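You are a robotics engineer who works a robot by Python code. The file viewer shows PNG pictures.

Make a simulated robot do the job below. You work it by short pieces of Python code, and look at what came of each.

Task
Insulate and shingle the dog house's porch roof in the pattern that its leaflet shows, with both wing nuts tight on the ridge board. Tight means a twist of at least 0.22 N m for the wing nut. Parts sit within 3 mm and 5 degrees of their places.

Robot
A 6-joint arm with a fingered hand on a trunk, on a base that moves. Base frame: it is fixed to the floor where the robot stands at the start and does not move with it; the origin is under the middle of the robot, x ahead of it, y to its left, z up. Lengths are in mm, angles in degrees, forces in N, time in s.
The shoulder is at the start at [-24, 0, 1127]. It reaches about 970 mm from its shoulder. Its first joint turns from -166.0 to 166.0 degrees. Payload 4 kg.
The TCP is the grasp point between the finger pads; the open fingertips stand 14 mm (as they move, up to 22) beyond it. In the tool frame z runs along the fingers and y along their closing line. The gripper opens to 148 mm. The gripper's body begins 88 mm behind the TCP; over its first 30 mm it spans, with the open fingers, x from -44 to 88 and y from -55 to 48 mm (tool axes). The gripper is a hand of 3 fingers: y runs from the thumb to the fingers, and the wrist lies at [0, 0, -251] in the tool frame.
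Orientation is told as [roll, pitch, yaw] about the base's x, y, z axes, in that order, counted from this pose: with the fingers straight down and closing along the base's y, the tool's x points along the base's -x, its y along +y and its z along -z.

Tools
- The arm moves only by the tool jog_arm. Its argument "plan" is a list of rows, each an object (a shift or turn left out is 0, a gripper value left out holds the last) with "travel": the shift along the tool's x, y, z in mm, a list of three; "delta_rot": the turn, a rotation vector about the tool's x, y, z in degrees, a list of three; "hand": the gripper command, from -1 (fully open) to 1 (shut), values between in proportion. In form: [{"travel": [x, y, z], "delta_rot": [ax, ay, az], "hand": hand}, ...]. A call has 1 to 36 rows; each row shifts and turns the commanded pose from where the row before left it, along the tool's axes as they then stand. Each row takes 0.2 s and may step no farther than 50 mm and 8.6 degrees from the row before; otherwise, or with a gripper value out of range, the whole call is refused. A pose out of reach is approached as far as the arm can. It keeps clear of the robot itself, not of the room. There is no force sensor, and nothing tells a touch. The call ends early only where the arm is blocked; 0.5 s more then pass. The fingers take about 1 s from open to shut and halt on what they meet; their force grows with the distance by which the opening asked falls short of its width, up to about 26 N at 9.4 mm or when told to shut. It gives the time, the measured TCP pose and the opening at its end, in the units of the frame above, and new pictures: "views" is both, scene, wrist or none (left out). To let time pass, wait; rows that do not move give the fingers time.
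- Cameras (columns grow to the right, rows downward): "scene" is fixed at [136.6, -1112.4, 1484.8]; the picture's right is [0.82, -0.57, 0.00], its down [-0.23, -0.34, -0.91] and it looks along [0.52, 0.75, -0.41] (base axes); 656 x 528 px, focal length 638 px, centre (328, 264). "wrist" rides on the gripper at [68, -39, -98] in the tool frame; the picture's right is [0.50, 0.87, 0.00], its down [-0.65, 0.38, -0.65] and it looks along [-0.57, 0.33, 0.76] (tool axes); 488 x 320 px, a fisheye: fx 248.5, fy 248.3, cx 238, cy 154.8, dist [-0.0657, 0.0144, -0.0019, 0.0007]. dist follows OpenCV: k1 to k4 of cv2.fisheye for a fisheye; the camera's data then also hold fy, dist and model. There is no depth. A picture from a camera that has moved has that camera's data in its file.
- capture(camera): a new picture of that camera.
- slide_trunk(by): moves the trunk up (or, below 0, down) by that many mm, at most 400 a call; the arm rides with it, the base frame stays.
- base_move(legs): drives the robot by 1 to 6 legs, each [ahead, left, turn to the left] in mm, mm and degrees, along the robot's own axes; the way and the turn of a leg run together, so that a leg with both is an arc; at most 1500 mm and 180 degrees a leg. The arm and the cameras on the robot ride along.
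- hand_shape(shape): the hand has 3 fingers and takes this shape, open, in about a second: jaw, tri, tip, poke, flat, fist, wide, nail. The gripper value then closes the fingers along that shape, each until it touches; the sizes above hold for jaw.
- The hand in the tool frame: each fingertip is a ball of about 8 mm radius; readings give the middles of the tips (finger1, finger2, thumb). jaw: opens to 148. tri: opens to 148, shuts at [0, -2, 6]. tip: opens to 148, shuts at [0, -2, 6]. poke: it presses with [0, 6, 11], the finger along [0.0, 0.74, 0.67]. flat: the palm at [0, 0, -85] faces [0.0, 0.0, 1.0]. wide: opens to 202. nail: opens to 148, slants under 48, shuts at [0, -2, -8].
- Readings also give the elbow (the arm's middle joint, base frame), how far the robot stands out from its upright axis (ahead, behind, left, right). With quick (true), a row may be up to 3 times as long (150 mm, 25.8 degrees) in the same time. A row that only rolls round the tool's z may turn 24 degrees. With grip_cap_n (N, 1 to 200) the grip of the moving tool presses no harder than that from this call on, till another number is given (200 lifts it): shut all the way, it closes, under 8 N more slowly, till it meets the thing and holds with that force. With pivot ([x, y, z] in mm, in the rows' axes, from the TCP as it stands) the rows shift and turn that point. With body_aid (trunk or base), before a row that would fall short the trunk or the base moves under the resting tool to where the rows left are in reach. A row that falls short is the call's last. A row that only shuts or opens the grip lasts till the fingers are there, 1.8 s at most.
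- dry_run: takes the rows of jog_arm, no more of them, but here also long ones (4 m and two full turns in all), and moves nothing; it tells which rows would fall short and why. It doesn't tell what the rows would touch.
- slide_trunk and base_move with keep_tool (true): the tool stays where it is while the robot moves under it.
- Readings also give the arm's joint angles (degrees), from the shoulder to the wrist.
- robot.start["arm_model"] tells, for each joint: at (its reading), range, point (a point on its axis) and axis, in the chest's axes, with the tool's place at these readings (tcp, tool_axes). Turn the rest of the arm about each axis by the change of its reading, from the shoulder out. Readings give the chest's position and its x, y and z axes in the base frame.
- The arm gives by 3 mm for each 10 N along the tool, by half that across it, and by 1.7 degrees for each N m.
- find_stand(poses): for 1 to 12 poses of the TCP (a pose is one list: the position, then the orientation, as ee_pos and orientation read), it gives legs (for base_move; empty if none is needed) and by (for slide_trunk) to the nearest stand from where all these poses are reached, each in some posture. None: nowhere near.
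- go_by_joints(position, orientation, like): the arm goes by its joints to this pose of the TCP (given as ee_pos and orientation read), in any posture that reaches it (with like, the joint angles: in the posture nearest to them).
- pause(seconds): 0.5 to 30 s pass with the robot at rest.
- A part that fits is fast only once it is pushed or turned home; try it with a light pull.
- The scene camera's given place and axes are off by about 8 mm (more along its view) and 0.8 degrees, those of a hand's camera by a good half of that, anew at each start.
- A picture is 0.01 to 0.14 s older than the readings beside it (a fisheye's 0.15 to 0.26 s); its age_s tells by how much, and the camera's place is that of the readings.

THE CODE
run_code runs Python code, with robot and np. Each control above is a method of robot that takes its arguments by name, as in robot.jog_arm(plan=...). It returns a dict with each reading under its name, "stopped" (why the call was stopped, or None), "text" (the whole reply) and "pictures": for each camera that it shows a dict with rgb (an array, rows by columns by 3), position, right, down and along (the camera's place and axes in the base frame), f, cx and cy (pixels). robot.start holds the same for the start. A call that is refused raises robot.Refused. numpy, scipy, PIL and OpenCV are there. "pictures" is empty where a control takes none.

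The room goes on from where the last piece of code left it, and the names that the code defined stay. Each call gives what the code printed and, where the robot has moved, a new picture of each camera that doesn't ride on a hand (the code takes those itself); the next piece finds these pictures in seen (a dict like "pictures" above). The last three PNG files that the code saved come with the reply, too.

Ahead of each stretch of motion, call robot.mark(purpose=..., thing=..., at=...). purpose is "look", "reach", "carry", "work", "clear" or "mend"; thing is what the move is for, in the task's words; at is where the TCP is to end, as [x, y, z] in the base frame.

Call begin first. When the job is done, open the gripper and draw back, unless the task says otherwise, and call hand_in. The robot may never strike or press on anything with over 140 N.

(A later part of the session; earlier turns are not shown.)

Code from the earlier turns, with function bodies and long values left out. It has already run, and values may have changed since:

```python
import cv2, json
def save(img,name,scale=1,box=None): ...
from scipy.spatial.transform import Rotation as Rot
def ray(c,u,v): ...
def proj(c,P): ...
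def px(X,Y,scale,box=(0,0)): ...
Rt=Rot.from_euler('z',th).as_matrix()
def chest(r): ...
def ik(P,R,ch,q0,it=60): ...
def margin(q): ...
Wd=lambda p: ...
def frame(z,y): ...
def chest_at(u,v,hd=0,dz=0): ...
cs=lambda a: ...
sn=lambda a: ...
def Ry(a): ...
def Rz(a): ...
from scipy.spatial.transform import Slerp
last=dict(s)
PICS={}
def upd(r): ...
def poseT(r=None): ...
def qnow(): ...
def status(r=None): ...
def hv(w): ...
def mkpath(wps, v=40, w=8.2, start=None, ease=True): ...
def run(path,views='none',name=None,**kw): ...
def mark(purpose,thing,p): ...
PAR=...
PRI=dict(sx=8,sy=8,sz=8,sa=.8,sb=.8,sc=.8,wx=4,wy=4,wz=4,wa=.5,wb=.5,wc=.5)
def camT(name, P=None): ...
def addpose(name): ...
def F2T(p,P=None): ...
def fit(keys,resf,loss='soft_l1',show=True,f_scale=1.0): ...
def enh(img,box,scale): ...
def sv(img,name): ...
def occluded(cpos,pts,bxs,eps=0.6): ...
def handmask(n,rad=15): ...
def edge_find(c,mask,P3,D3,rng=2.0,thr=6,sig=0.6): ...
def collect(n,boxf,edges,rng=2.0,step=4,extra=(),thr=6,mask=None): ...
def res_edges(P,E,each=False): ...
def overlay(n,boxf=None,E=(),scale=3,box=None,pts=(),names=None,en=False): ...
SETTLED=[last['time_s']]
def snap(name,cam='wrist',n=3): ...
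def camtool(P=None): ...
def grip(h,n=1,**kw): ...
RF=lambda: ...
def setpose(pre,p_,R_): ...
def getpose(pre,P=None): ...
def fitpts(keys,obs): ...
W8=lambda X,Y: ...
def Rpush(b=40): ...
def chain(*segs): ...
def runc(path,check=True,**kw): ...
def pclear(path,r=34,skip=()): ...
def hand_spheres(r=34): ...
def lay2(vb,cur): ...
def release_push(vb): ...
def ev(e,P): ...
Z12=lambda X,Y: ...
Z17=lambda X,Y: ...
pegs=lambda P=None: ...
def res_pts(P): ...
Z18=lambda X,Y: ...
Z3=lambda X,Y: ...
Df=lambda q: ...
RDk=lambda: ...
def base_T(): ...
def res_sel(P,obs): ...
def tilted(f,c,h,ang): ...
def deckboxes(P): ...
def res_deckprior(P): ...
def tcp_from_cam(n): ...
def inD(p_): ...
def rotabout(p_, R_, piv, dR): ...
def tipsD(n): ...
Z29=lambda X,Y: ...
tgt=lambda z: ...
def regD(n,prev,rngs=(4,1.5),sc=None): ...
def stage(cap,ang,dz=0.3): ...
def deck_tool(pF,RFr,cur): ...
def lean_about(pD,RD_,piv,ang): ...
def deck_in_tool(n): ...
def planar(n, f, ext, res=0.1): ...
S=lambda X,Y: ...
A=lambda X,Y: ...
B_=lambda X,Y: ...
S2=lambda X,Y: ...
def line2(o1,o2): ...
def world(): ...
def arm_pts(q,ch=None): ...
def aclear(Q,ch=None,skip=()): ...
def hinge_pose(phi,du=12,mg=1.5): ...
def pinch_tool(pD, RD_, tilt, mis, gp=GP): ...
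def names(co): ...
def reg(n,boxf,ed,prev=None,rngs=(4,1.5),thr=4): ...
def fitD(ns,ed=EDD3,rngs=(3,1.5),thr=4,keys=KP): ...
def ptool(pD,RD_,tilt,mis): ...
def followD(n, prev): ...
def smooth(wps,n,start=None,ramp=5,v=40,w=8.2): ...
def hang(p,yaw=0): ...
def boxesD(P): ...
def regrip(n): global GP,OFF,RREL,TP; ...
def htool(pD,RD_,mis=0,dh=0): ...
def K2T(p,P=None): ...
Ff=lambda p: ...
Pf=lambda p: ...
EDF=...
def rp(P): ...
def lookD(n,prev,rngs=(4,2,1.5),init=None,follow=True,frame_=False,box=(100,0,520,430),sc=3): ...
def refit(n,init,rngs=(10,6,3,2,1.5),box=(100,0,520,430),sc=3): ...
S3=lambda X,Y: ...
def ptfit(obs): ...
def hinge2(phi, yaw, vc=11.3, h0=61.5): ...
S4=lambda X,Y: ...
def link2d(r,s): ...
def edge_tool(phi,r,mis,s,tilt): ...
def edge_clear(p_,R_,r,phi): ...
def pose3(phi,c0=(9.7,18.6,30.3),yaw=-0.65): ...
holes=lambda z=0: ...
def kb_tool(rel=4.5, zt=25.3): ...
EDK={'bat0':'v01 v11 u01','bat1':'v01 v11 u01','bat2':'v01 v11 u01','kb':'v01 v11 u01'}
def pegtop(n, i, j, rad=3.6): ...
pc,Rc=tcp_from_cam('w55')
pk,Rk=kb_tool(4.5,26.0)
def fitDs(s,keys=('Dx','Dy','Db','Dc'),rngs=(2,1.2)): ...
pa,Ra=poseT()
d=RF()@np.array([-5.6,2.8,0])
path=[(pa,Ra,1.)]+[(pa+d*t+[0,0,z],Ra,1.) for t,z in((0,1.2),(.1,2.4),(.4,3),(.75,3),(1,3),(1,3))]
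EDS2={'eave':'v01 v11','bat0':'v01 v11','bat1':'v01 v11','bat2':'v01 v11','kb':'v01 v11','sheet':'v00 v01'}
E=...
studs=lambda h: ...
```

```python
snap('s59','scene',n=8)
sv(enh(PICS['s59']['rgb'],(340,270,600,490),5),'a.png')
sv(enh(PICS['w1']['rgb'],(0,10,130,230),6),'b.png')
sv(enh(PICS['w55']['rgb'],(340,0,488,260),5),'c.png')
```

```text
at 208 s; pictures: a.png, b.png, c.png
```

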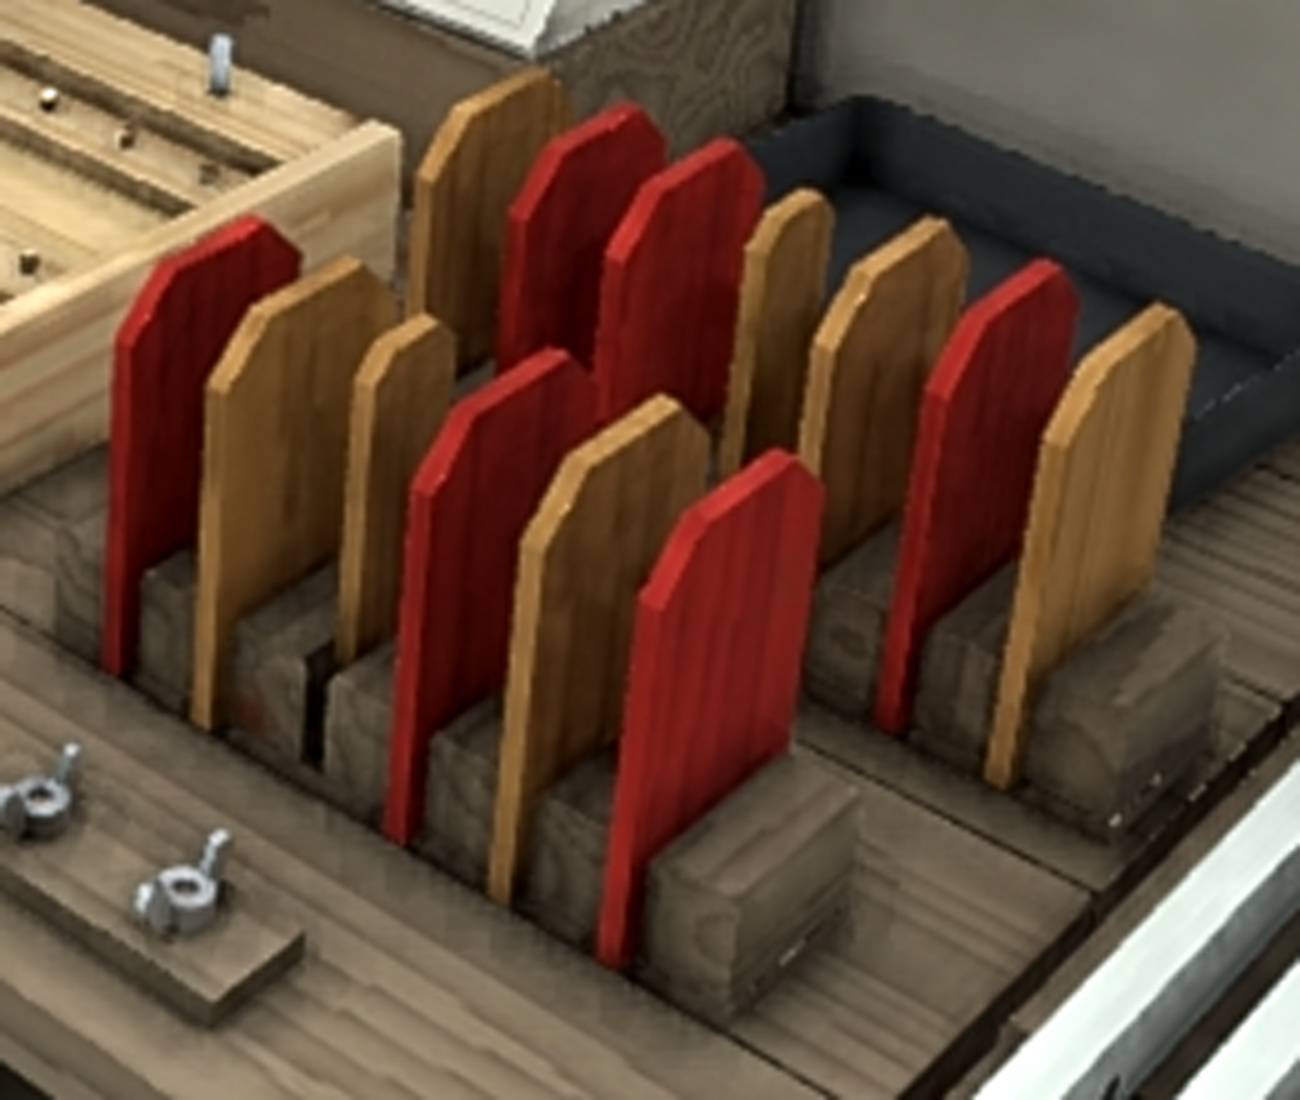

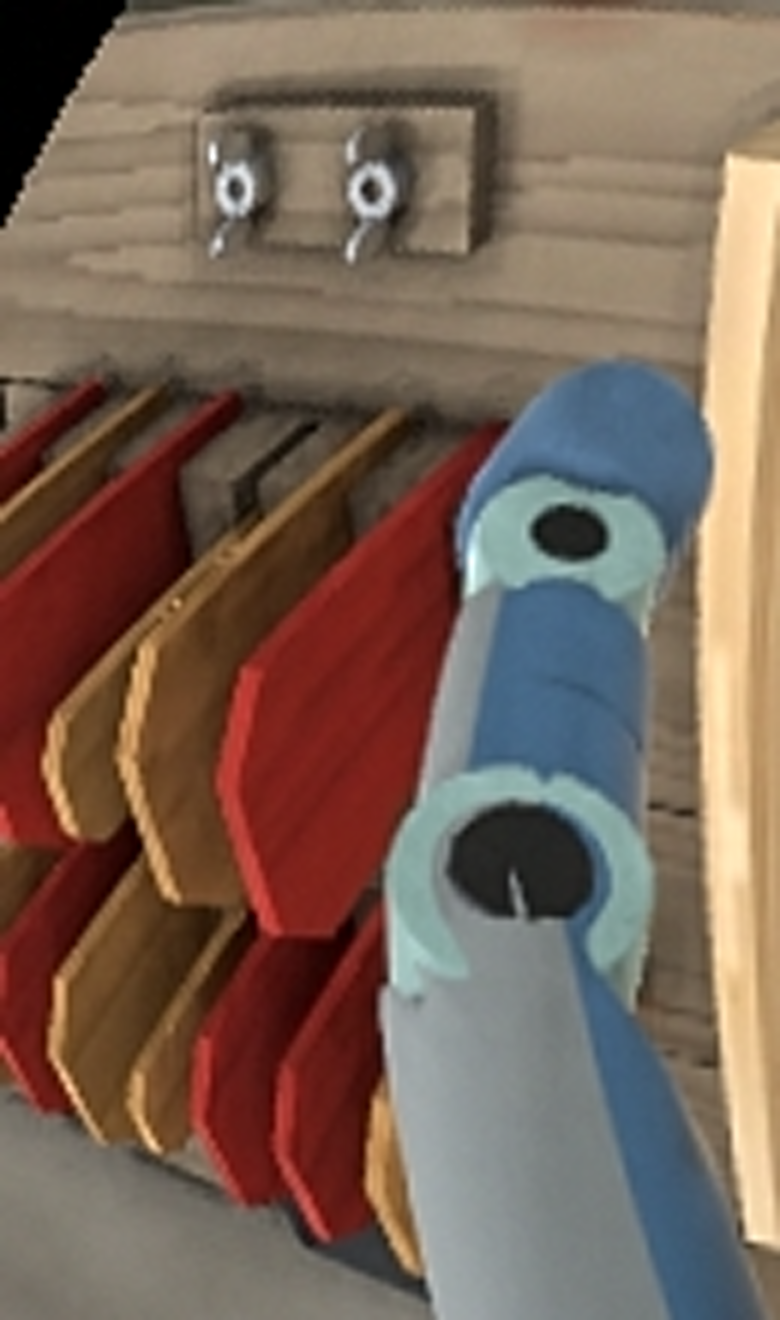

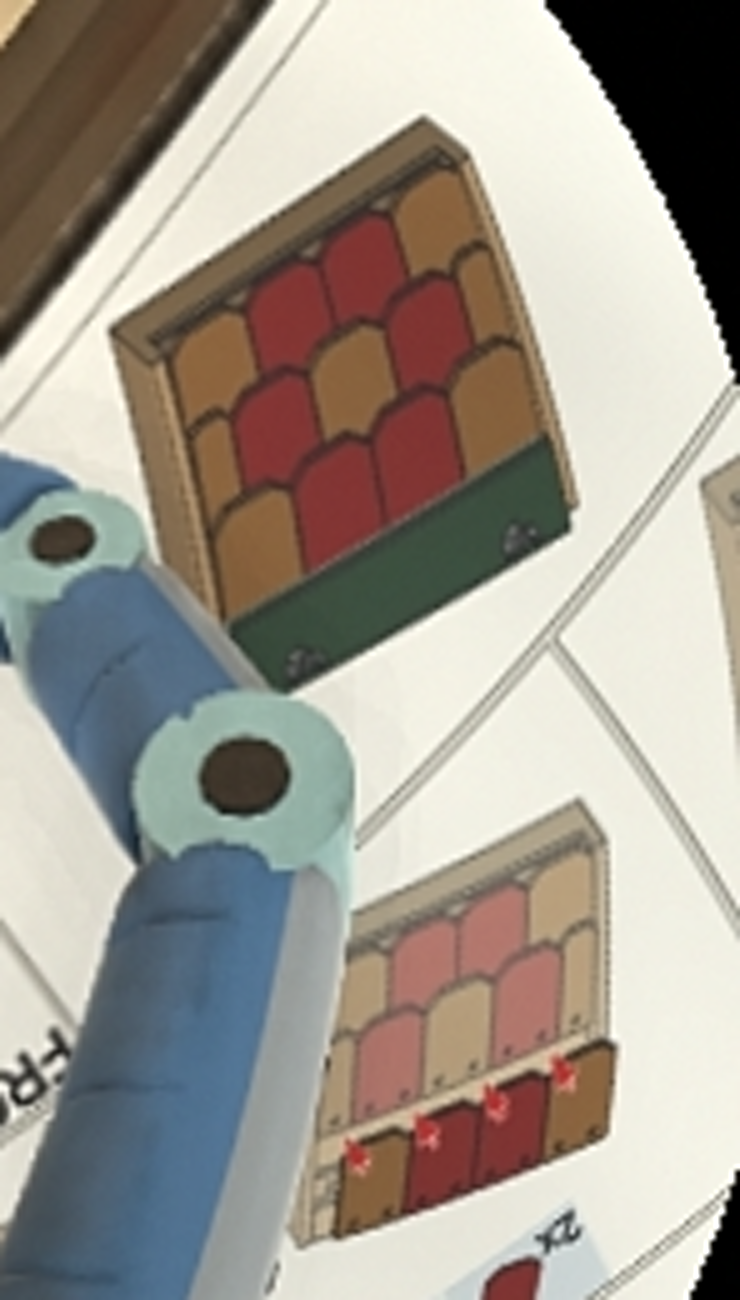

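```python
PAR.update(Sl=128.,Sw=88.,St=7.,Sc=19.,Scx=19.,Hw=43.,Hc=9.5,Hcx=9.5,Shx=12.,Fu=185.,Fv=-95.,Fy=0.,Bu=342.,Bv=-95.,Byw=0.,Sp=40.,Sh=-15.)
NAMES=['F%d'%i for i in range(6)]+['B%d'%i for i in range(7)]
COL=dict(zip(NAMES,'red tan half red tan red tan red red half tan red tan'.split()))
RRACK=np.array([[0,0,-1.],[-1,0,0],[0,1,0]]).T   # length down, top face toward +v
print(np.linalg.det(RRACK))
def sdim(nm,P):
    return (P['Hw'],P['Hc'],P['Hcx']) if COL[nm]=='half' else (P['Sw'],P['Sc'],P['Scx'])
def spoly(nm,P):
    w,c,cx=sdim(nm,P); return np.array([(0,-w/2+c),(cx,-w/2),(P['Sl'],-w/2),(P['Sl'],w/2),(cx,w/2),(0,w/2-c)])
SH={}   # shingles that left the rack: name -> (p,R) in the bench frame
def spose(nm,P=None):
    P=P or PAR
    if nm in SH: p_,R_=SH[nm]
    else:
        i=int(nm[1]); u,v,y=(P['Fu'],P['Fv'],P['Fy']) if nm[0]=='F' else (P['Bu'],P['Bv'],P['Byw'])
        R_=Rz(y)@RRACK; p_=np.array([u,v,P['Sh']+P['Sl']])+Rz(y)@np.array([0,-i*P['Sp']-P['St']/2,0])
    if nm+'dx' in P:
        dR=Rot.from_rotvec(np.radians([P[nm+'d'+k] for k in 'abc'])).as_matrix(); m=np.array([P['Sl']/2,0,P['St']/2])
        p_=p_+R_@(m+np.array([P[nm+'d'+k] for k in 'xyz'])-dR@m); R_=R_@dR
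    return p_,R_
def sverts(nm,P):
    q=spoly(nm,P); V=np.r_[np.c_[q,np.zeros(6)],np.c_[q,np.full(6,P['St'])]]; p_,R_=spose(nm,P); return p_+V@R_.T
SE=[(i,(i+1)%6,6,i) for i in range(6)]+[(6+i,6+(i+1)%6,7,i) for i in range(6)]+[(i,6+i,(i-1)%6,i) for i in range(6)]
def splanes(nm,P):
    q=spoly(nm,P); d=np.roll(q,-1,0)-q; n=np.c_[d[:,1],-d[:,0],np.zeros(6)]; n/=np.linalg.norm(n,axis=1)[:,None]
    N=np.r_[n,[[0,0,-1],[0,0,1]]]; D=np.r_[(n[:,:2]*q).sum(1),0,P['St']]; p_,R_=spose(nm,P); N=N@R_.T; return N,D+N@p_
def socc(cpos,pts,names,eps=.5):
    occ=np.zeros(len(pts),bool)
    for nm in names:
        N,D=splanes(nm,PAR); a=(D-eps-N@cpos)[None]; d=(pts-cpos)@N.T; d[np.abs(d)<1e-9]=1e-9; t=a/d
        tn=np.where(d<0,t,-1e9).max(1); tf=np.where(d>0,t,1e9).min(1); occ|=(tn<tf)&(tn<1)&(tf>0)
    return occ
def rackboxes(P=None):
    P=P or PAR; b=[]
    for u,v,y,n in((P['Fu'],P['Fv'],P['Fy'],6),(P['Bu'],P['Bv'],P['Byw'],7)):
        b.append(((lambda q,u=u,v=v,y=y:np.array([u,v,0])+np.array(q,float)@Rz(y).T),(-38,-40*n+3,-20),(38,37,P['Sh']+40)))
    return b
def scollect(n,names,rng=2,step=3,thr=5,mask=None,others=None,inner=True):
    c=camT(n); mask=handmask(n) if mask is None else mask; out=[]; bx=rackboxes()+list(boxesD(PAR).values())
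    for nm in names:
        V=sverts(nm,PAR); N,D=splanes(nm,PAR); front=N@c['position']-D; dist=np.linalg.norm(V.mean(0)-c['position']); vis=front>0; PP=[];DD=[];II=[]
        for k,(a,b,f1,f2) in enumerate(SE):
            if not(vis[f1] or vis[f2]) or (vis[f1] and vis[f2] and not inner): continue
            uv=proj(c,V[[a,b]]); L=np.linalg.norm(uv[1]-uv[0])
            if L<6 or L>900: continue
            t=np.linspace(2.5/L,1-2.5/L,max(2,int(L/step))); PP.append(V[a]+t[:,None]*(V[b]-V[a])); DD.append(np.tile((V[b]-V[a])/np.linalg.norm(V[b]-V[a]),(len(t),1))); II.append(np.c_[np.full(len(t),a),np.full(len(t),b),t,np.full(len(t),1/np.sqrt(max(1,len(t)/6)))])
        if not PP: continue
        PP,DD,II=map(np.concatenate,(PP,DD,II)); ok,uv,nr=edge_find(c,mask,PP,DD,rng,thr)
        ok&=~socc(c['position'],PP,[o for o in(others or NAMES) if o!=nm])&~occluded(c['position'],PP,bx)
        if ok.sum()>=3: out.append((n,nm,II[ok],uv[ok],nr[ok]))
    return out
def sres(P,E,raw=False):
    cams={};VV={};r=[np.zeros(0)]
    for n,nm,II,uv,nr in E:
        if n not in cams: cams[n]=camT(n,P)
        if nm not in VV: VV[nm]=sverts(nm,P)
        V=VV[nm]; a=V[II[:,0].astype(int)]; b=V[II[:,1].astype(int)]; d=((proj(cams[n],a+II[:,2:3]*(b-a))-uv)*nr).sum(1); r.append(d if raw else d*II[:,3]/.25)
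    return np.concatenate(r)
def soverlay(n,names,E=(),scale=3,box=None,pts=(),boxf=None,en=False):
    im=overlay(n,boxf,(),scale,box,pts,None,en); c=camT(n); b0=np.array(box[:2] if box else(0,0)); tr=lambda uv:((uv-b0)+.5)*scale-.5; bx=rackboxes()+list(boxesD(PAR).values())
    for nm in names:
        V=sverts(nm,PAR); N,D=splanes(nm,PAR); vis=N@c['position']-D>0
        PP=np.concatenate([V[a]+np.linspace(0,1,max(3,int(np.linalg.norm(V[b]-V[a])/3)))[:,None]*(V[b]-V[a]) for a,b,f1,f2 in SE if vis[f1] or vis[f2]])
        PP=PP[~socc(c['position'],PP,[o for o in NAMES if o!=nm])&~occluded(c['position'],PP,bx)]
        for q in (tr(proj(c,PP)) if len(PP) else []):
            if np.abs(q).max()<1e4: cv2.circle(im,(int(round(q[0])),int(round(q[1]))),1,(0,255,255),-1)
    for e in E:
        if e[0]==n:
            for q in tr(e[3]): cv2.circle(im,(int(round(q[0])),int(round(q[1]))),1,(255,0,255),-1)
    return im
S5=lambda X,Y:px(X,Y,5,(340,270)); W6=lambda X,Y:px(X,Y,6,(0,10))
# vertices 0-5 underside (-v), 6-11 top (+v); +y is toward the robot
ob=[('s59','F5',3,S5(622,968)),('s59','F5',4,S5(660,610)),('s59','F5',5,S5(705,520)),('s59','F5',0,S5(797,455)),('s59','F5',1,S5(824,488)),
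('s59','F0',3,S5(124,680)),('s59','F0',4,S5(133,342)),('s59','F0',5,S5(176,258)),('s59','F0',0,S5(266,220)),('s59','F0',1,S5(302,258)),
('s59','B6',3,S5(1010,788)),('s59','B6',4,S5(1060,445)),('s59','B6',5,S5(1097,362)),('s59','B6',0,S5(1176,311)),('s59','B6',1,S5(1196,345)),
('s59','B0',4,S5(430,182)),('s59','B0',5,S5(470,112)),('s59','B0',0,S5(550,72)),
('w1','F0',10,W6(262,668)),('w1','F0',11,W6(243,778)),('w1','F0',6,W6(280,935)),('w1','F0',7,W6(335,935)),('w1','F3',9,W6(242,397)),('w1','F5',9,W6(105,383))]
o=fitpts(['Sl','Sw','Sc','Scx','Fu','Fv','Fy','Bu','Bv','Byw','Sp','Sh'],[(n,(lambda P,nm=nm,i=i:sverts(nm,P)[i]),np.array(uv)) for n,nm,i,uv in ob]); print(np.abs(o.fun).max())
sv(soverlay('s59',NAMES,scale=5,box=(340,270,600,490)),'a.png'); sv(soverlay('w56',NAMES,scale=6,box=(0,130,160,320)),'b.png'); sv(soverlay('w1',NAMES,scale=6,box=(0,10,130,230)),'c.png')
```

```text
1.0
Sl=150.76±0.73 Sw=86.98±0.91 Sc=19.42±0.69 Scx=20.75±0.54 Fu=174.90±0.54 Fv=-103.24±0.43 Fy=0.10±0.22 Bu=336.53±1.14 Bv=-103.26±0.68 Byw=-0.39±0.30 Sp=40.07±0.11 Sh=-8.41±0.70
5.088152988925572
at 208 s; pictures: a.png, b.png, c.png
```

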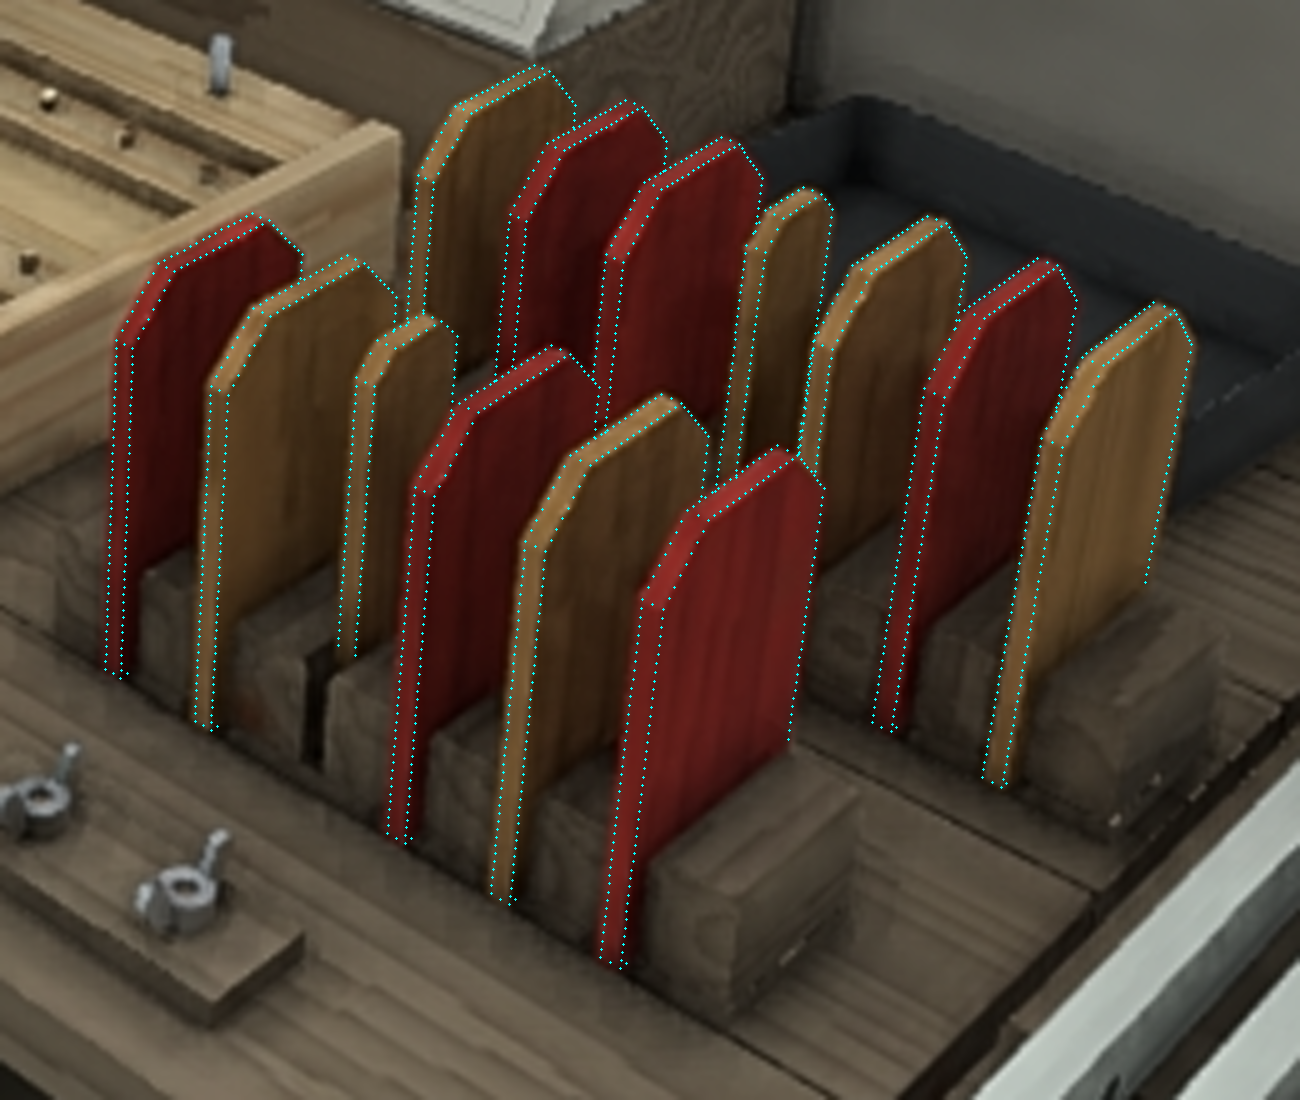

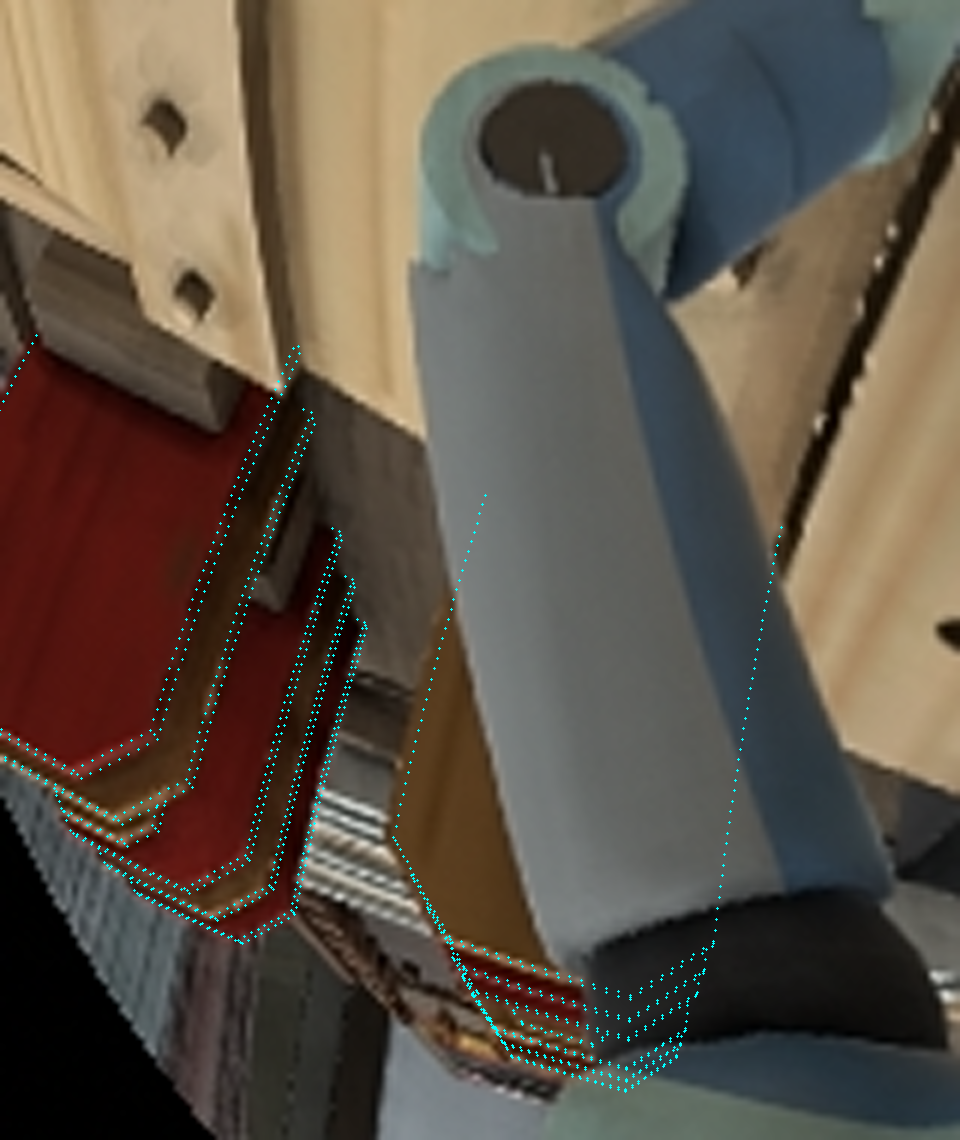

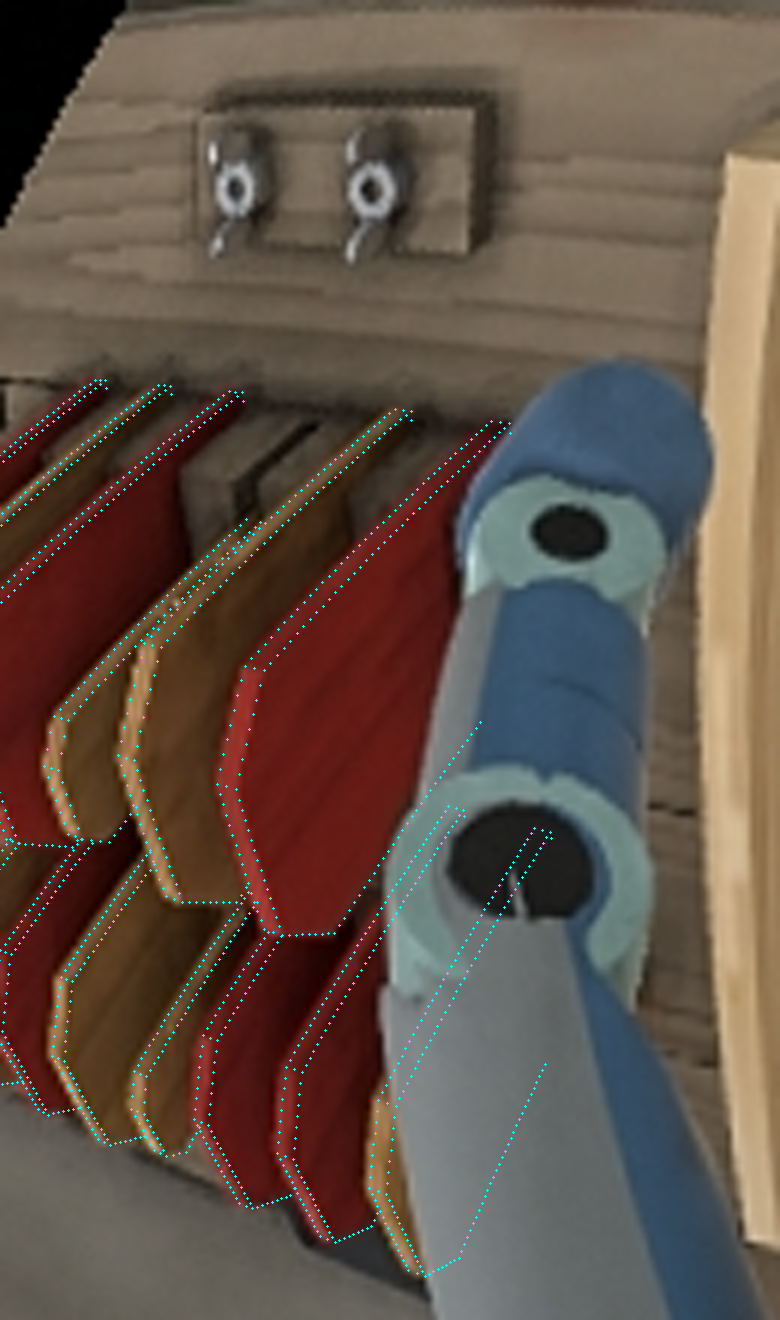

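```python
for rng in(2,1.2):
    E=sum([scollect(n,NAMES,rng,inner=(n=='s59')) for n in('s59','w1','w56','w58','w55','w50','w51')],[])
    o=fit(['Sl','Sw','St','Sc','Scx','Hw','Hc','Hcx','Fu','Fv','Fy','Bu','Bv','Byw','Sp','Sh'],lambda P:sres(P,E),show=True)
print(len(sres(PAR,E)),sres(PAR,E,True).std())
for n in('s59','w1','w56','w58','w55','w50','w51'): r=sres(PAR,[e for e in E if e[0]==n],True); print(n,len(r),r.std() if len(r) else 0)
sv(soverlay('s59',NAMES,E,scale=5,box=(340,270,600,490)),'a.png')
```

```text
Sl=151.93±0.75 Sw=86.42±0.13 St=8.30±0.05 Sc=19.07±0.20 Scx=19.21±0.22 Hw=41.65±0.31 Hc=8.91±1.24 Hcx=9.83±1.15 Fu=173.99±0.08 Fv=-103.18±0.06 Fy=-0.27±0.04 Bu=334.55±0.16 Bv=-103.87±0.06 Byw=-0.17±0.06 Sp=40.18±0.02 Sh=-9.30±0.74
Sl=154.16±0.90 Sw=86.75±0.12 St=8.26±0.05 Sc=19.29±0.21 Scx=19.38±0.22 Hw=41.81±0.31 Hc=9.44±1.08 Hcx=10.41±1.13 Fu=173.90±0.08 Fv=-103.35±0.06 Fy=-0.33±0.04 Bu=334.48±0.15 Bv=-103.96±0.06 Byw=-0.17±0.06 Sp=40.18±0.02 Sh=-11.39±0.90
1435 0.36881547523478064
s59 790 0.21361037403287778
w1 167 0.2642098318006081
w56 140 0.5754106370202853
w58 135 0.5685755408187744
w55 135 0.5679934771111143
w50 37 0.3792736375243947
w51 31 0.37217492759123155
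at 208 s; pictures: a.png
```

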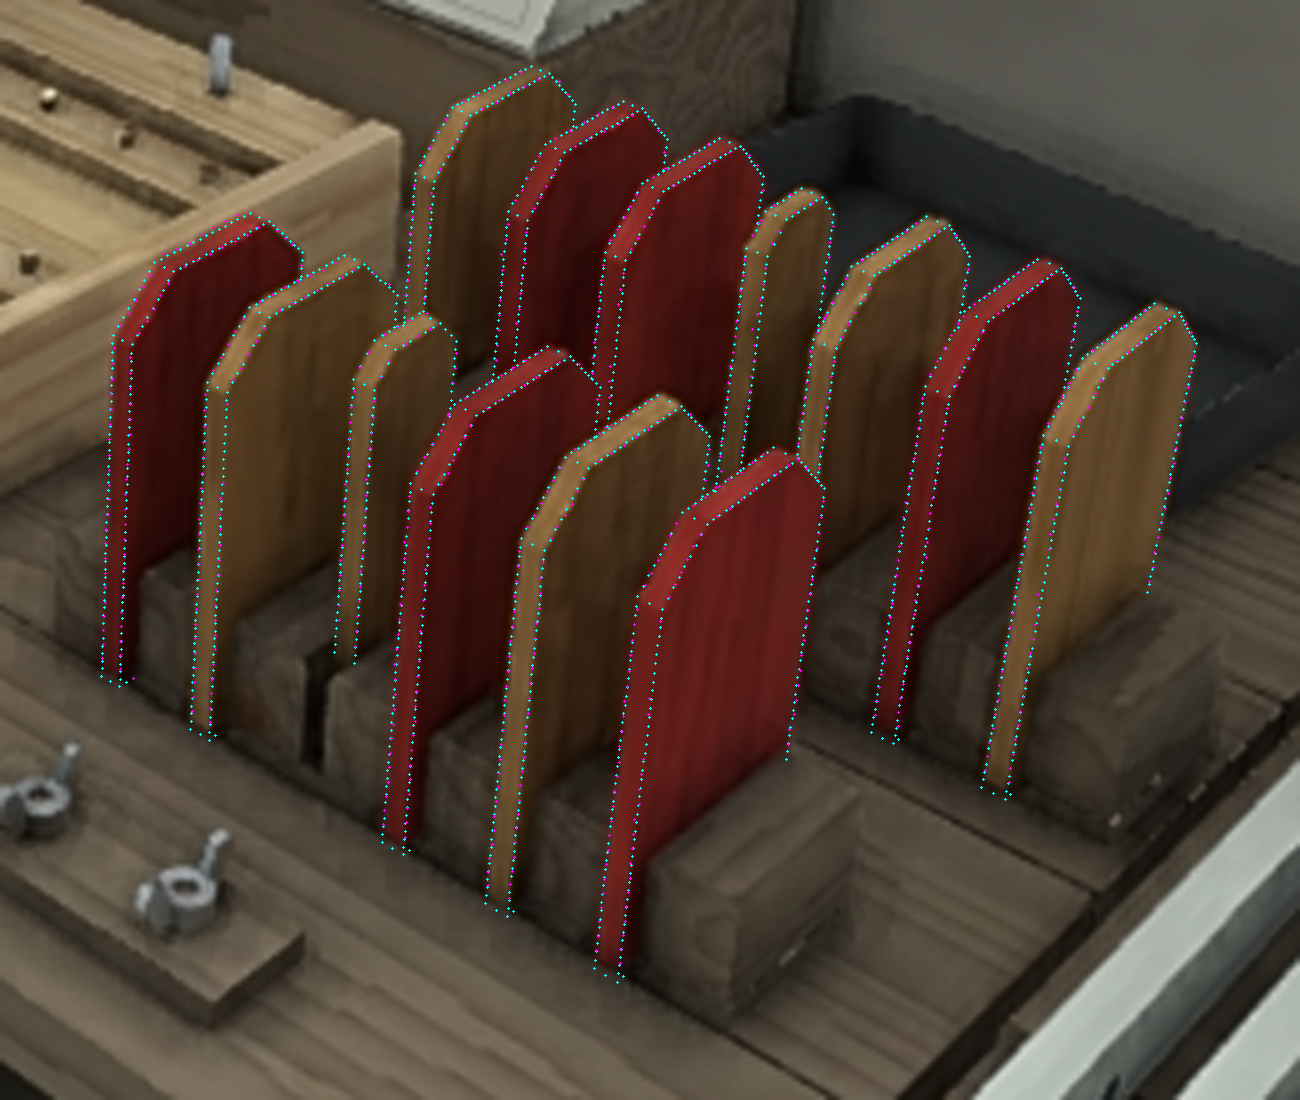

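```python
PAR['Sh']=PAR['Sh']+PAR['Sl']-150; PAR['Sl']=150.; PAR['St']=8.1; PAR['Shx']=15.
def grasp_in_shingle(tilt,depth=13):
    # tool pose in the shingle's frame, thumb on its top face
    R_=frame([cs(tilt),sn(tilt),0],[0,0,-1]); return np.array([depth,0,PAR['St']/2])-R_@np.array([0,-4,6.]),R_
def laid(row,yc,extra=0,lift=0):
    R_=RDk()@Ry(PAR['bs']+extra); hp=Df([PAR['b1']+row*PAR['bp'],yc,PAR['bh']+lift])
    return hp-R_@np.array([PAR['Sl']-PAR['Shx'],0,0]),R_
YC=lambda k:PAR['DW']/2+k*PAR['pp']
FLIP=np.diag([1,-1,-1.])
def pick_pose(nm,side,tilt,depth=13):
    p_,R_=spose(nm)
    if side<0: p_=p_+R_@[0,0,PAR['St']]; R_=R_@FLIP
    g,Rg_=grasp_in_shingle(tilt,depth); return p_+R_@g,R_@Rg_
def place_pose(row,k,tilt,extra,depth=13,lift=0):
    p_,R_=laid(row,YC(k),extra,lift); g,Rg_=grasp_in_shingle(tilt,depth); return p_+R_@g,R_@Rg_
def ikp(p_,R_,ch,seedsl):
    best=None
    for sd in seedsl:
        q,e=ik(Wd(p_),Rt@R_,ch,sd,40); q=(q+180)%360-180
        if e<1 and q[4]>0 and(best is None or margin(q)>margin(best)): best=q
        if best is not None and margin(best)>0: break
    return best
for st in((-300,-200),(-380,-200),(-300,-300)):
  ch=chest_at(*st)
  for side,tilt in((1,0),(1,-15),(-1,0),(-1,15),(-1,25)):
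    out=[]
    for nm in('F0','F5','B0','B6'):
        q=ikp(*pick_pose(nm,side,tilt),ch,[[0,30,80,0,70,90*side]]); out.append(None if q is None else q.round().astype(int).tolist())
    print(st,side,tilt,pick_pose('F0',side,tilt)[1][:,2].round(2),out); out=[]
    for row,k,ex in((0,-3,5),(0,3,5),(1,-3.5,15),(1,3.5,15),(2,-3,15),(2,3,15)):
        q=ikp(*place_pose(row,k,tilt,ex),ch,[[-50,30,100,s*120,70,-s*90] for s in(1,-1)]); out.append(None if q is None else q.round().astype(int).tolist())
    print('      ',out)
```

```text
(-300, -200) 1 0 [ 0.  0. -1.] [[-11, 23, 102, -2, 47, 102], [13, 24, 102, 2, 47, 76], [-8, 47, 57, -1, 68, 99], [13, 49, 53, 2, 70, 76]]
       [[-68, 57, 135, -111, 93, 11], [-78, 67, 84, -99, 83, -28], [-48, 43, 134, -130, 76, -2], [-68, 63, 74, -98, 67, -43], [-40, 45, 118, -136, 66, -12], [-58, 65, 67, -102, 59, -48]]
(-300, -200) 1 -15 [ 0.3 -0.  -1. ] [[-13, 17, 116, -11, 26, 112], [15, 17, 115, 13, 26, 65], [-9, 36, 80, -5, 42, 102], [15, 38, 76, 8, 44, 71]]
       [[-70, 57, 124, -94, 88, 1], [-78, 75, 64, -86, 91, -41], [-54, 46, 123, -108, 75, -13], [-69, 74, 50, -83, 80, -60], [-45, 49, 107, -112, 68, -25], [-61, 79, 38, -85, 73, -68]]
(-300, -200) -1 0 [ 0.  0. -1.] [[-12, 24, 102, -2, 47, -77], [12, 24, 102, 2, 47, -103], [-9, 47, 57, -1, 69, -81], [13, 49, 54, 2, 70, -103]]
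       [[-68, 57, 135, -111, 93, 11], [-78, 67, 84, -99, 83, -28], [-48, 43, 134, -130, 76, -2], [-68, 63, 74, -98, 67, -43], [-40, 45, 118, -136, 66, -12], [-58, 65, 67, -102, 59, -48]]
(-300, -200) -1 15 [ 0.3 -0.  -1. ] [[-14, 17, 116, -12, 26, -66], [14, 17, 116, 12, 26, -113], [-10, 37, 79, -6, 42, -76], [14, 38, 77, 8, 44, -108]]
       [[-60, 60, 143, -132, 104, 17], [-75, 63, 99, -117, 79, -16], [-39, 43, 141, -156, 82, 5], [-65, 57, 90, -119, 60, -26], [-32, 44, 124, -162, 67, -1], [-54, 59, 82, -126, 51, -28]]
(-300, -200) -1 25 [ 0.4 -0.  -0.9] [[-15, 14, 124, -39, 13, -38], [15, 14, 124, 39, 13, -141], [-11, 32, 91, -13, 26, -69], [15, 33, 89, 17, 27, -118]]
       [[-51, 62, 147, -150, 113, 15], [-72, 61, 106, -131, 80, -9], [-30, 43, 143, -174, 85, 6], [-61, 55, 97, -136, 58, -14], [-25, 44, 125, -179, 69, 5], [-51, 57, 89, -145, 49, -14]]
(-380, -200) 1 0 [ 0.  0. -1.] [[-9, 34, 83, -1, 56, 100], [11, 34, 83, 2, 56, 78], None, None]
       [[-55, 55, 130, -124, 91, 4], [-70, 68, 79, -105, 78, -32], [-40, 44, 124, -137, 69, -8], [-61, 67, 63, -99, 61, -50], [-34, 48, 105, -138, 57, -17], [-53, 73, 49, -99, 53, -59]]
(-380, -200) 1 -15 [ 0.3 -0.  -1. ] [[-11, 26, 99, -8, 33, 107], [12, 26, 99, 9, 33, 72], [-8, 50, 52, -4, 55, 100], [13, 53, 47, 6, 58, 75]]
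       [[-60, 56, 119, -104, 87, -5], [-71, 77, 57, -91, 87, -46], [-46, 47, 114, -113, 70, -21], [-63, 83, 30, -83, 76, -72], [-39, 53, 95, -114, 62, -33], None]
(-380, -200) -1 0 [ 0.  0. -1.] [[-10, 34, 83, -2, 56, -79], [10, 34, 83, 2, 56, -101], None, None]
       [[-55, 55, 130, -124, 91, 4], [-70, 68, 79, -105, 78, -32], [-40, 44, 124, -137, 69, -8], [-61, 67, 63, -99, 61, -50], [-34, 48, 105, -138, 57, -17], [-53, 73, 49, -99, 53, -59]]
(-380, -200) -1 15 [ 0.3 -0.  -1. ] [[-12, 26, 99, -8, 33, -72], [12, 26, 99, 8, 33, -107], [-9, 51, 51, -4, 56, -80], [12, 52, 48, 5, 57, -104]]
       [[-47, 56, 137, -147, 99, 8], [-67, 63, 94, -124, 74, -19], [-31, 43, 130, -163, 72, 1], [-58, 60, 80, -122, 53, -30], [-27, 47, 111, -166, 57, -2], [-49, 64, 68, -126, 43, -35]]
(-380, -200) -1 25 [ 0.4 -0.  -0.9] [[-13, 23, 109, -22, 18, -58], [12, 23, 109, 22, 18, -121], [-9, 44, 68, -9, 36, -75], [13, 45, 66, 11, 38, -110]]
       [[-38, 56, 140, -165, 104, 5], [-63, 61, 101, -139, 74, -11], [-24, 43, 131, 179, 73, 5], [-54, 57, 87, -141, 50, -17], [-21, 47, 112, 176, 58, 7], [-45, 62, 74, -147, 39, -17]]
(-300, -300) 1 0 [ 0.  0. -1.] [[-22, 27, 96, -4, 50, 114], [1, 22, 104, 0, 46, 89], [-17, 52, 48, -2, 73, 107], [4, 46, 59, 1, 67, 86]]
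       [[-73, 58, 119, -106, 87, -3], [-80, 80, 52, -95, 82, -48], [-58, 47, 119, -118, 71, -12], [-71, 82, 32, -86, 69, -68], [-49, 50, 104, -123, 62, -22], None]
(-300, -300) 1 -15 [ 0.3 -0.  -1. ] [[-25, 21, 110, -19, 30, 130], [1, 15, 118, 1, 24, 88], [-18, 40, 73, -10, 46, 114], [5, 35, 81, 3, 41, 83]]
       [[-75, 61, 106, -89, 88, -14], None, [-61, 51, 107, -98, 74, -26], None, [-52, 56, 90, -101, 69, -37], None]
(-300, -300) -1 0 [ 0.  0. -1.] [[-23, 28, 95, -4, 50, -65], [0, 22, 104, 0, 46, -90], [-17, 53, 46, -2, 74, -72], [4, 46, 59, 1, 67, -94]]
       [[-73, 58, 119, -106, 87, -3], [-80, 80, 52, -95, 82, -48], [-58, 47, 119, -118, 71, -12], [-71, 82, 32, -86, 69, -68], [-49, 50, 104, -123, 62, -22], None]
(-300, -300) -1 15 [ 0.3 -0.  -1. ] [[-26, 21, 109, -19, 31, -49], [0, 15, 118, 0, 24, -90], [-19, 41, 72, -10, 47, -65], [4, 35, 81, 2, 41, -95]]
       [[-69, 57, 129, -125, 92, 6], [-78, 71, 74, -111, 74, -32], [-51, 45, 128, -142, 73, -1], [-68, 69, 63, -106, 56, -44], [-42, 47, 112, -148, 61, -7], [-59, 71, 54, -109, 47, -49]]
(-300, -300) -1 25 [ 0.4 -0.  -0.9] [[-28, 19, 117, -46, 21, -21], [0, 13, 127, -1, 8, -89], [-21, 36, 84, -22, 31, -54], [4, 31, 93, 6, 24, -99]]
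       [[-63, 58, 134, -140, 98, 9], [-75, 67, 85, -124, 71, -22], [-45, 44, 132, -160, 76, 4], [-66, 64, 74, -123, 51, -30], [-37, 47, 115, -166, 62, 1], [-56, 67, 65, -129, 42, -31]]
at 208 s; pictures: none, as the robot has not moved
```

```python
_world1=world if '_world1' not in globals() else _world1
def world():
    b=_world1(); b.pop('shF'); b.pop('shB')
    for nm in NAMES:
        if nm in HELD: continue
        p_,R_=spose(nm); w=sdim(nm,PAR)[0]; b[nm]=((lambda q,p_=p_,R_=R_:p_+np.array(q,float)@R_.T),(0,-w/2,0),(PAR['Sl'],w/2,PAR['St']))
    for i,r in enumerate(rackboxes()): b['srack%d'%i]=r
    return b
HELD=set()
HO=hv(36)
pp_,Rp_=pick_pose('F5',-1,0,12); print(pp_,Rp_.round(2))
db=np.array([-300,-225])-base_T()[0]; print(db,base_T())
ph=pp_+[0,0,48]-[db[0],db[1],0]
pa,Ra=poseT()
path=mkpath([(pa+[-30,-5,45],Slerp([0,1],Rot.from_matrix([Ra,Rp_]))(.15).as_matrix(),hv(30)),(ph,Rp_,HO)]); print(pclear(path))
mark('reach','red shingle',pp_); runc(path,grip_cap_n=12)
r=upd(robot.base_move(legs=[[float(db[0]+1.5),float(db[1]),0.2]])); status(r); print(base_T(),r['stands out'],r['stopped'])
snap('w60'); addpose('w60'); sv(soverlay('w60',NAMES),'a.png')
```

```text
[ 172.8 -300.3  136.8] [[-1.  0.  0.]
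 [ 0.  1.  0.]
 [ 0.  0. -1.]]
[ -24.  -422.5] (array([-276. ,  197.5]), -0.1999999999999993)
(16.5, 'leaf', 45)
rows 13 err 0.2 margin 42 max dq [1. 5. 6. 0. 2. 9.] end [   9.   19.   99.    1.   54. -100.]
t 211.1 T [195.2 121.  188.2] z [0.0, 0.002, -1.0] y [0.002, 1.0, 0.002] w 33.8 q [   9.   19.   99.    2.   54. -100.] stop None
t 215.2 T [ 175.7 -298.1  186.3] z [-0.004, 0.003, -1.0] y [-0.003, 1.0, 0.003] w 33.8 q [   9.   19.   99.    2.   54. -100.] stop None
(array([-298. , -222.4]), 0.09999999999999964) [536.0, 277.0, 356.0, 260.0] None
at 216 s; pictures: scene, a.png
```

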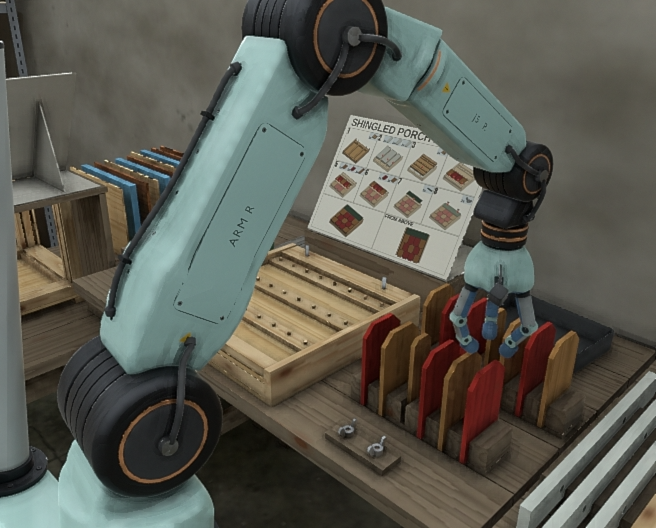

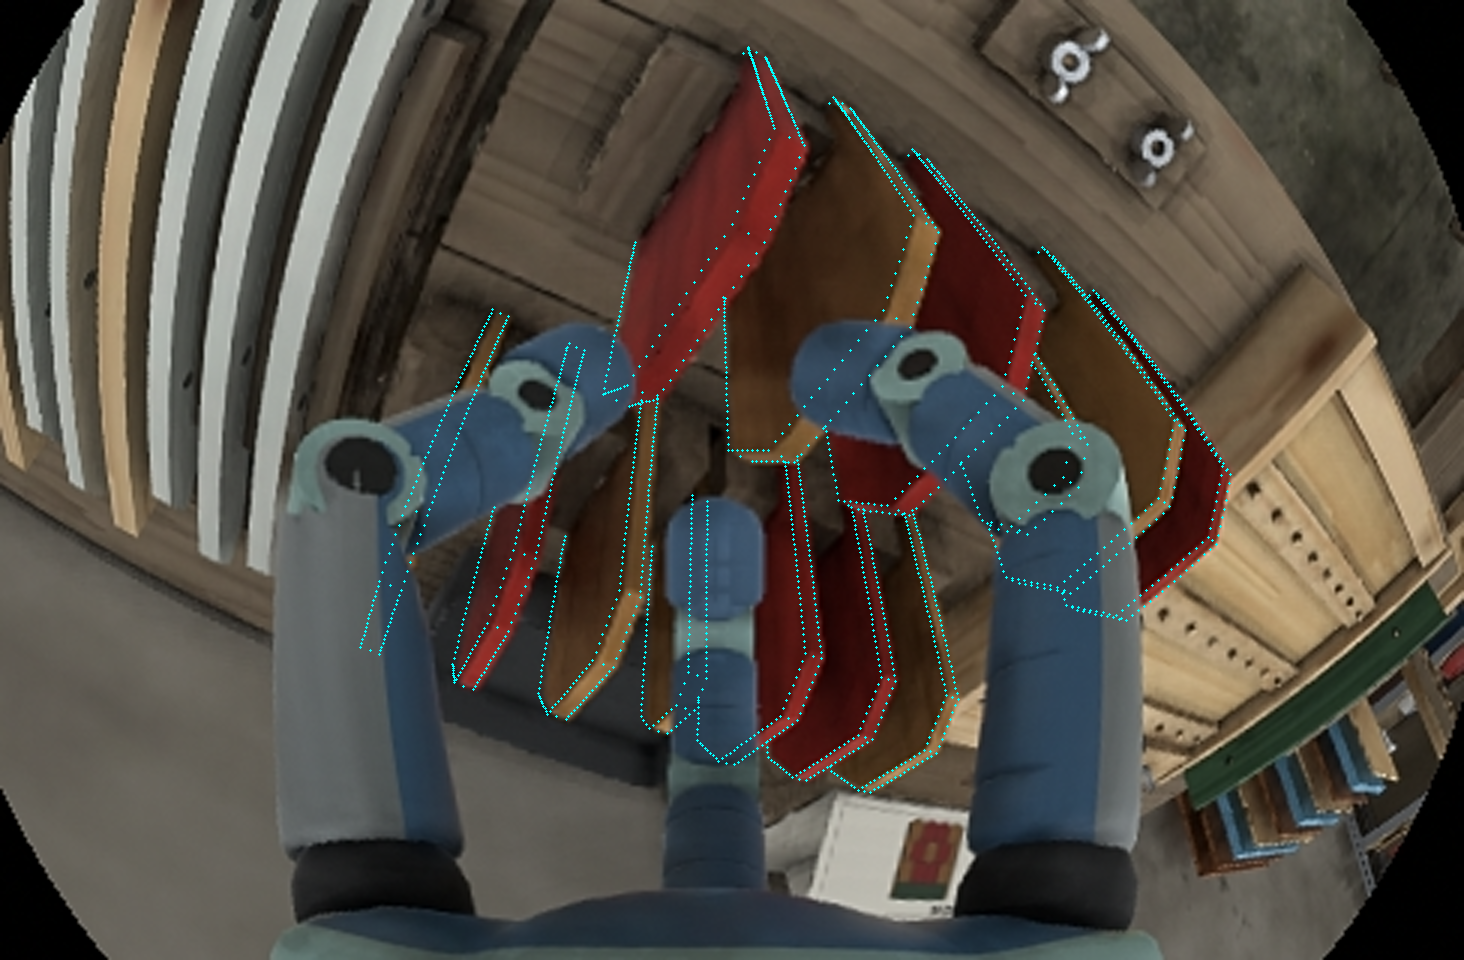

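```python
def handmask(n,rad=0):
    c=camT(n); m=np.zeros(c['rgb'].shape[:2],np.uint8)
    if c['cam']=='wrist':
        ct=camtool()
        for tp,a in zip(c['tips'],(30,150,270)):
            e=np.array([cs(a),sn(a),0]); r=tp@e; rm=np.interp(r,[8,34,82],[50,57,65]); zm=np.interp(r,[8,34,82],[-41,-43,-47]); rd=np.interp(r,[8,34,82],[24,45,77]); zd=np.interp(r,[8,34,82],[-11,-14,-16])
            off=tp-e*r-[0,0,6]; pts=[e*36+[0,0,-90],e*rm+[0,0,zm]+off*.4,e*rd+[0,0,zd]+off*.8,tp]; rr=[13.5,12.5,11.5,11]
            for i in range(3):
                for t in np.linspace(0,1,10):
                    Q=pts[i]*(1-t)+pts[i+1]*t; uv=proj(ct,Q)[0]; cv2.circle(m,(int(uv[0]),int(uv[1])),int(c['f']*(rr[i]*(1-t)+rr[i+1]*t)/np.linalg.norm(Q-ct['position']))+2,1,-1)
        m[285:,70:410]=1; yy,xx=np.mgrid[:320,:488]; m[np.hypot(xx-238,yy-155)>252]=1
    else:
        p_,R_=c['pose']; S_=hand_spheres(np.linalg.norm(c['tips'][2][:2])); Q=p_+S_[:,:3]@R_.T; rad=S_[:,3]+4
        if 'q' in c: A_,r_a=arm_pts(c['q'],c['ch']); Q=np.r_[Q,A_]; rad=np.r_[rad,r_a+15]
        for q,r in zip(Q,rad):
            uv=proj(c,q)[0]; cv2.circle(m,(int(uv[0]),int(uv[1])),int(c['f']*r/np.linalg.norm(q-c['position']))+1,1,-1)
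    return m
_snap=snap if '_snap' not in globals() else _snap
def snap(name,cam='wrist',n=3):
    c=_snap(name,cam,n); c['q']=qnow(); c['ch']=chest(last); return c
im=PICS['w60']['rgb'].copy(); m=handmask('w60'); im[m>0]=im[m>0]//2+np.array([0,60,0],np.uint8); save(im,'b.png',3)
def loose(n,t=2.,a=.4):
    for x in 'xyz': PRI[n+'_'+x]=t
    for x in 'abc': PRI[n+'_'+x]=a
loose('w60')
for rng in(2,1.2):
    E=scollect('w60',NAMES,rng)+scollect('s59',NAMES,rng)+scollect('w1',NAMES,rng,inner=False); E2=collect('w60',boxesD,EDF,rng,thr=4,extra=[(f,lo,hi) for k,(f,lo,hi) in world().items() if k in NAMES])
    o=fit(['Sw','St','Sc','Scx','Hw','Hc','Hcx','Fu','Fv','Fy','Bu','Bv','Byw','Sp','Sh']+['w60_'+x for x in 'xyzabc'],lambda P:np.r_[sres(P,E),res_edges(P,E2)],show=True)
print([round(PAR['w60_'+x],2) for x in 'xyzabc'],sres(PAR,[e for e in E if e[0]=='w60'],True).std())
sv(soverlay('w60',NAMES,E),'a.png')
o_,d_=ray(camT('s59'),12,300); print([(o_+d_*t).round() for t in(600,700,800,900)],base_T())
```

```text
Sw=88.16±0.12 St=8.06±0.04 Sc=19.79±0.13 Scx=19.79±0.12 Hw=43.01±0.28 Hc=9.65±0.90 Hcx=9.82±1.01 Fu=174.69±0.09 Fv=-103.24±0.06 Fy=-0.20±0.04 Bu=335.20±0.13 Bv=-103.97±0.07 Byw=-0.16±0.05 Sp=40.14±0.01 Sh=-7.41±0.07
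Sw=88.17±0.11 St=8.01±0.04 Sc=19.99±0.12 Scx=19.83±0.11 Hw=43.10±0.25 Hc=9.80±0.98 Hcx=9.94±1.00 Fu=174.57±0.09 Fv=-103.29±0.06 Fy=-0.21±0.03 Bu=335.13±0.13 Bv=-104.04±0.07 Byw=-0.18±0.05 Sp=40.14±0.01 Sh=-7.32±0.07
[0.29, -1.73, 1.41, -0.07, 0.19, -0.0] 0.3188244864188424
[array([-394., -163.,  406.]), array([-368.,  -76.,  364.]), array([-343.,   11.,  323.]), array([-317.,   98.,  281.])] (array([-298.1, -222.1]), 0.09999999999999964)
at 216 s; pictures: b.png, a.png
```

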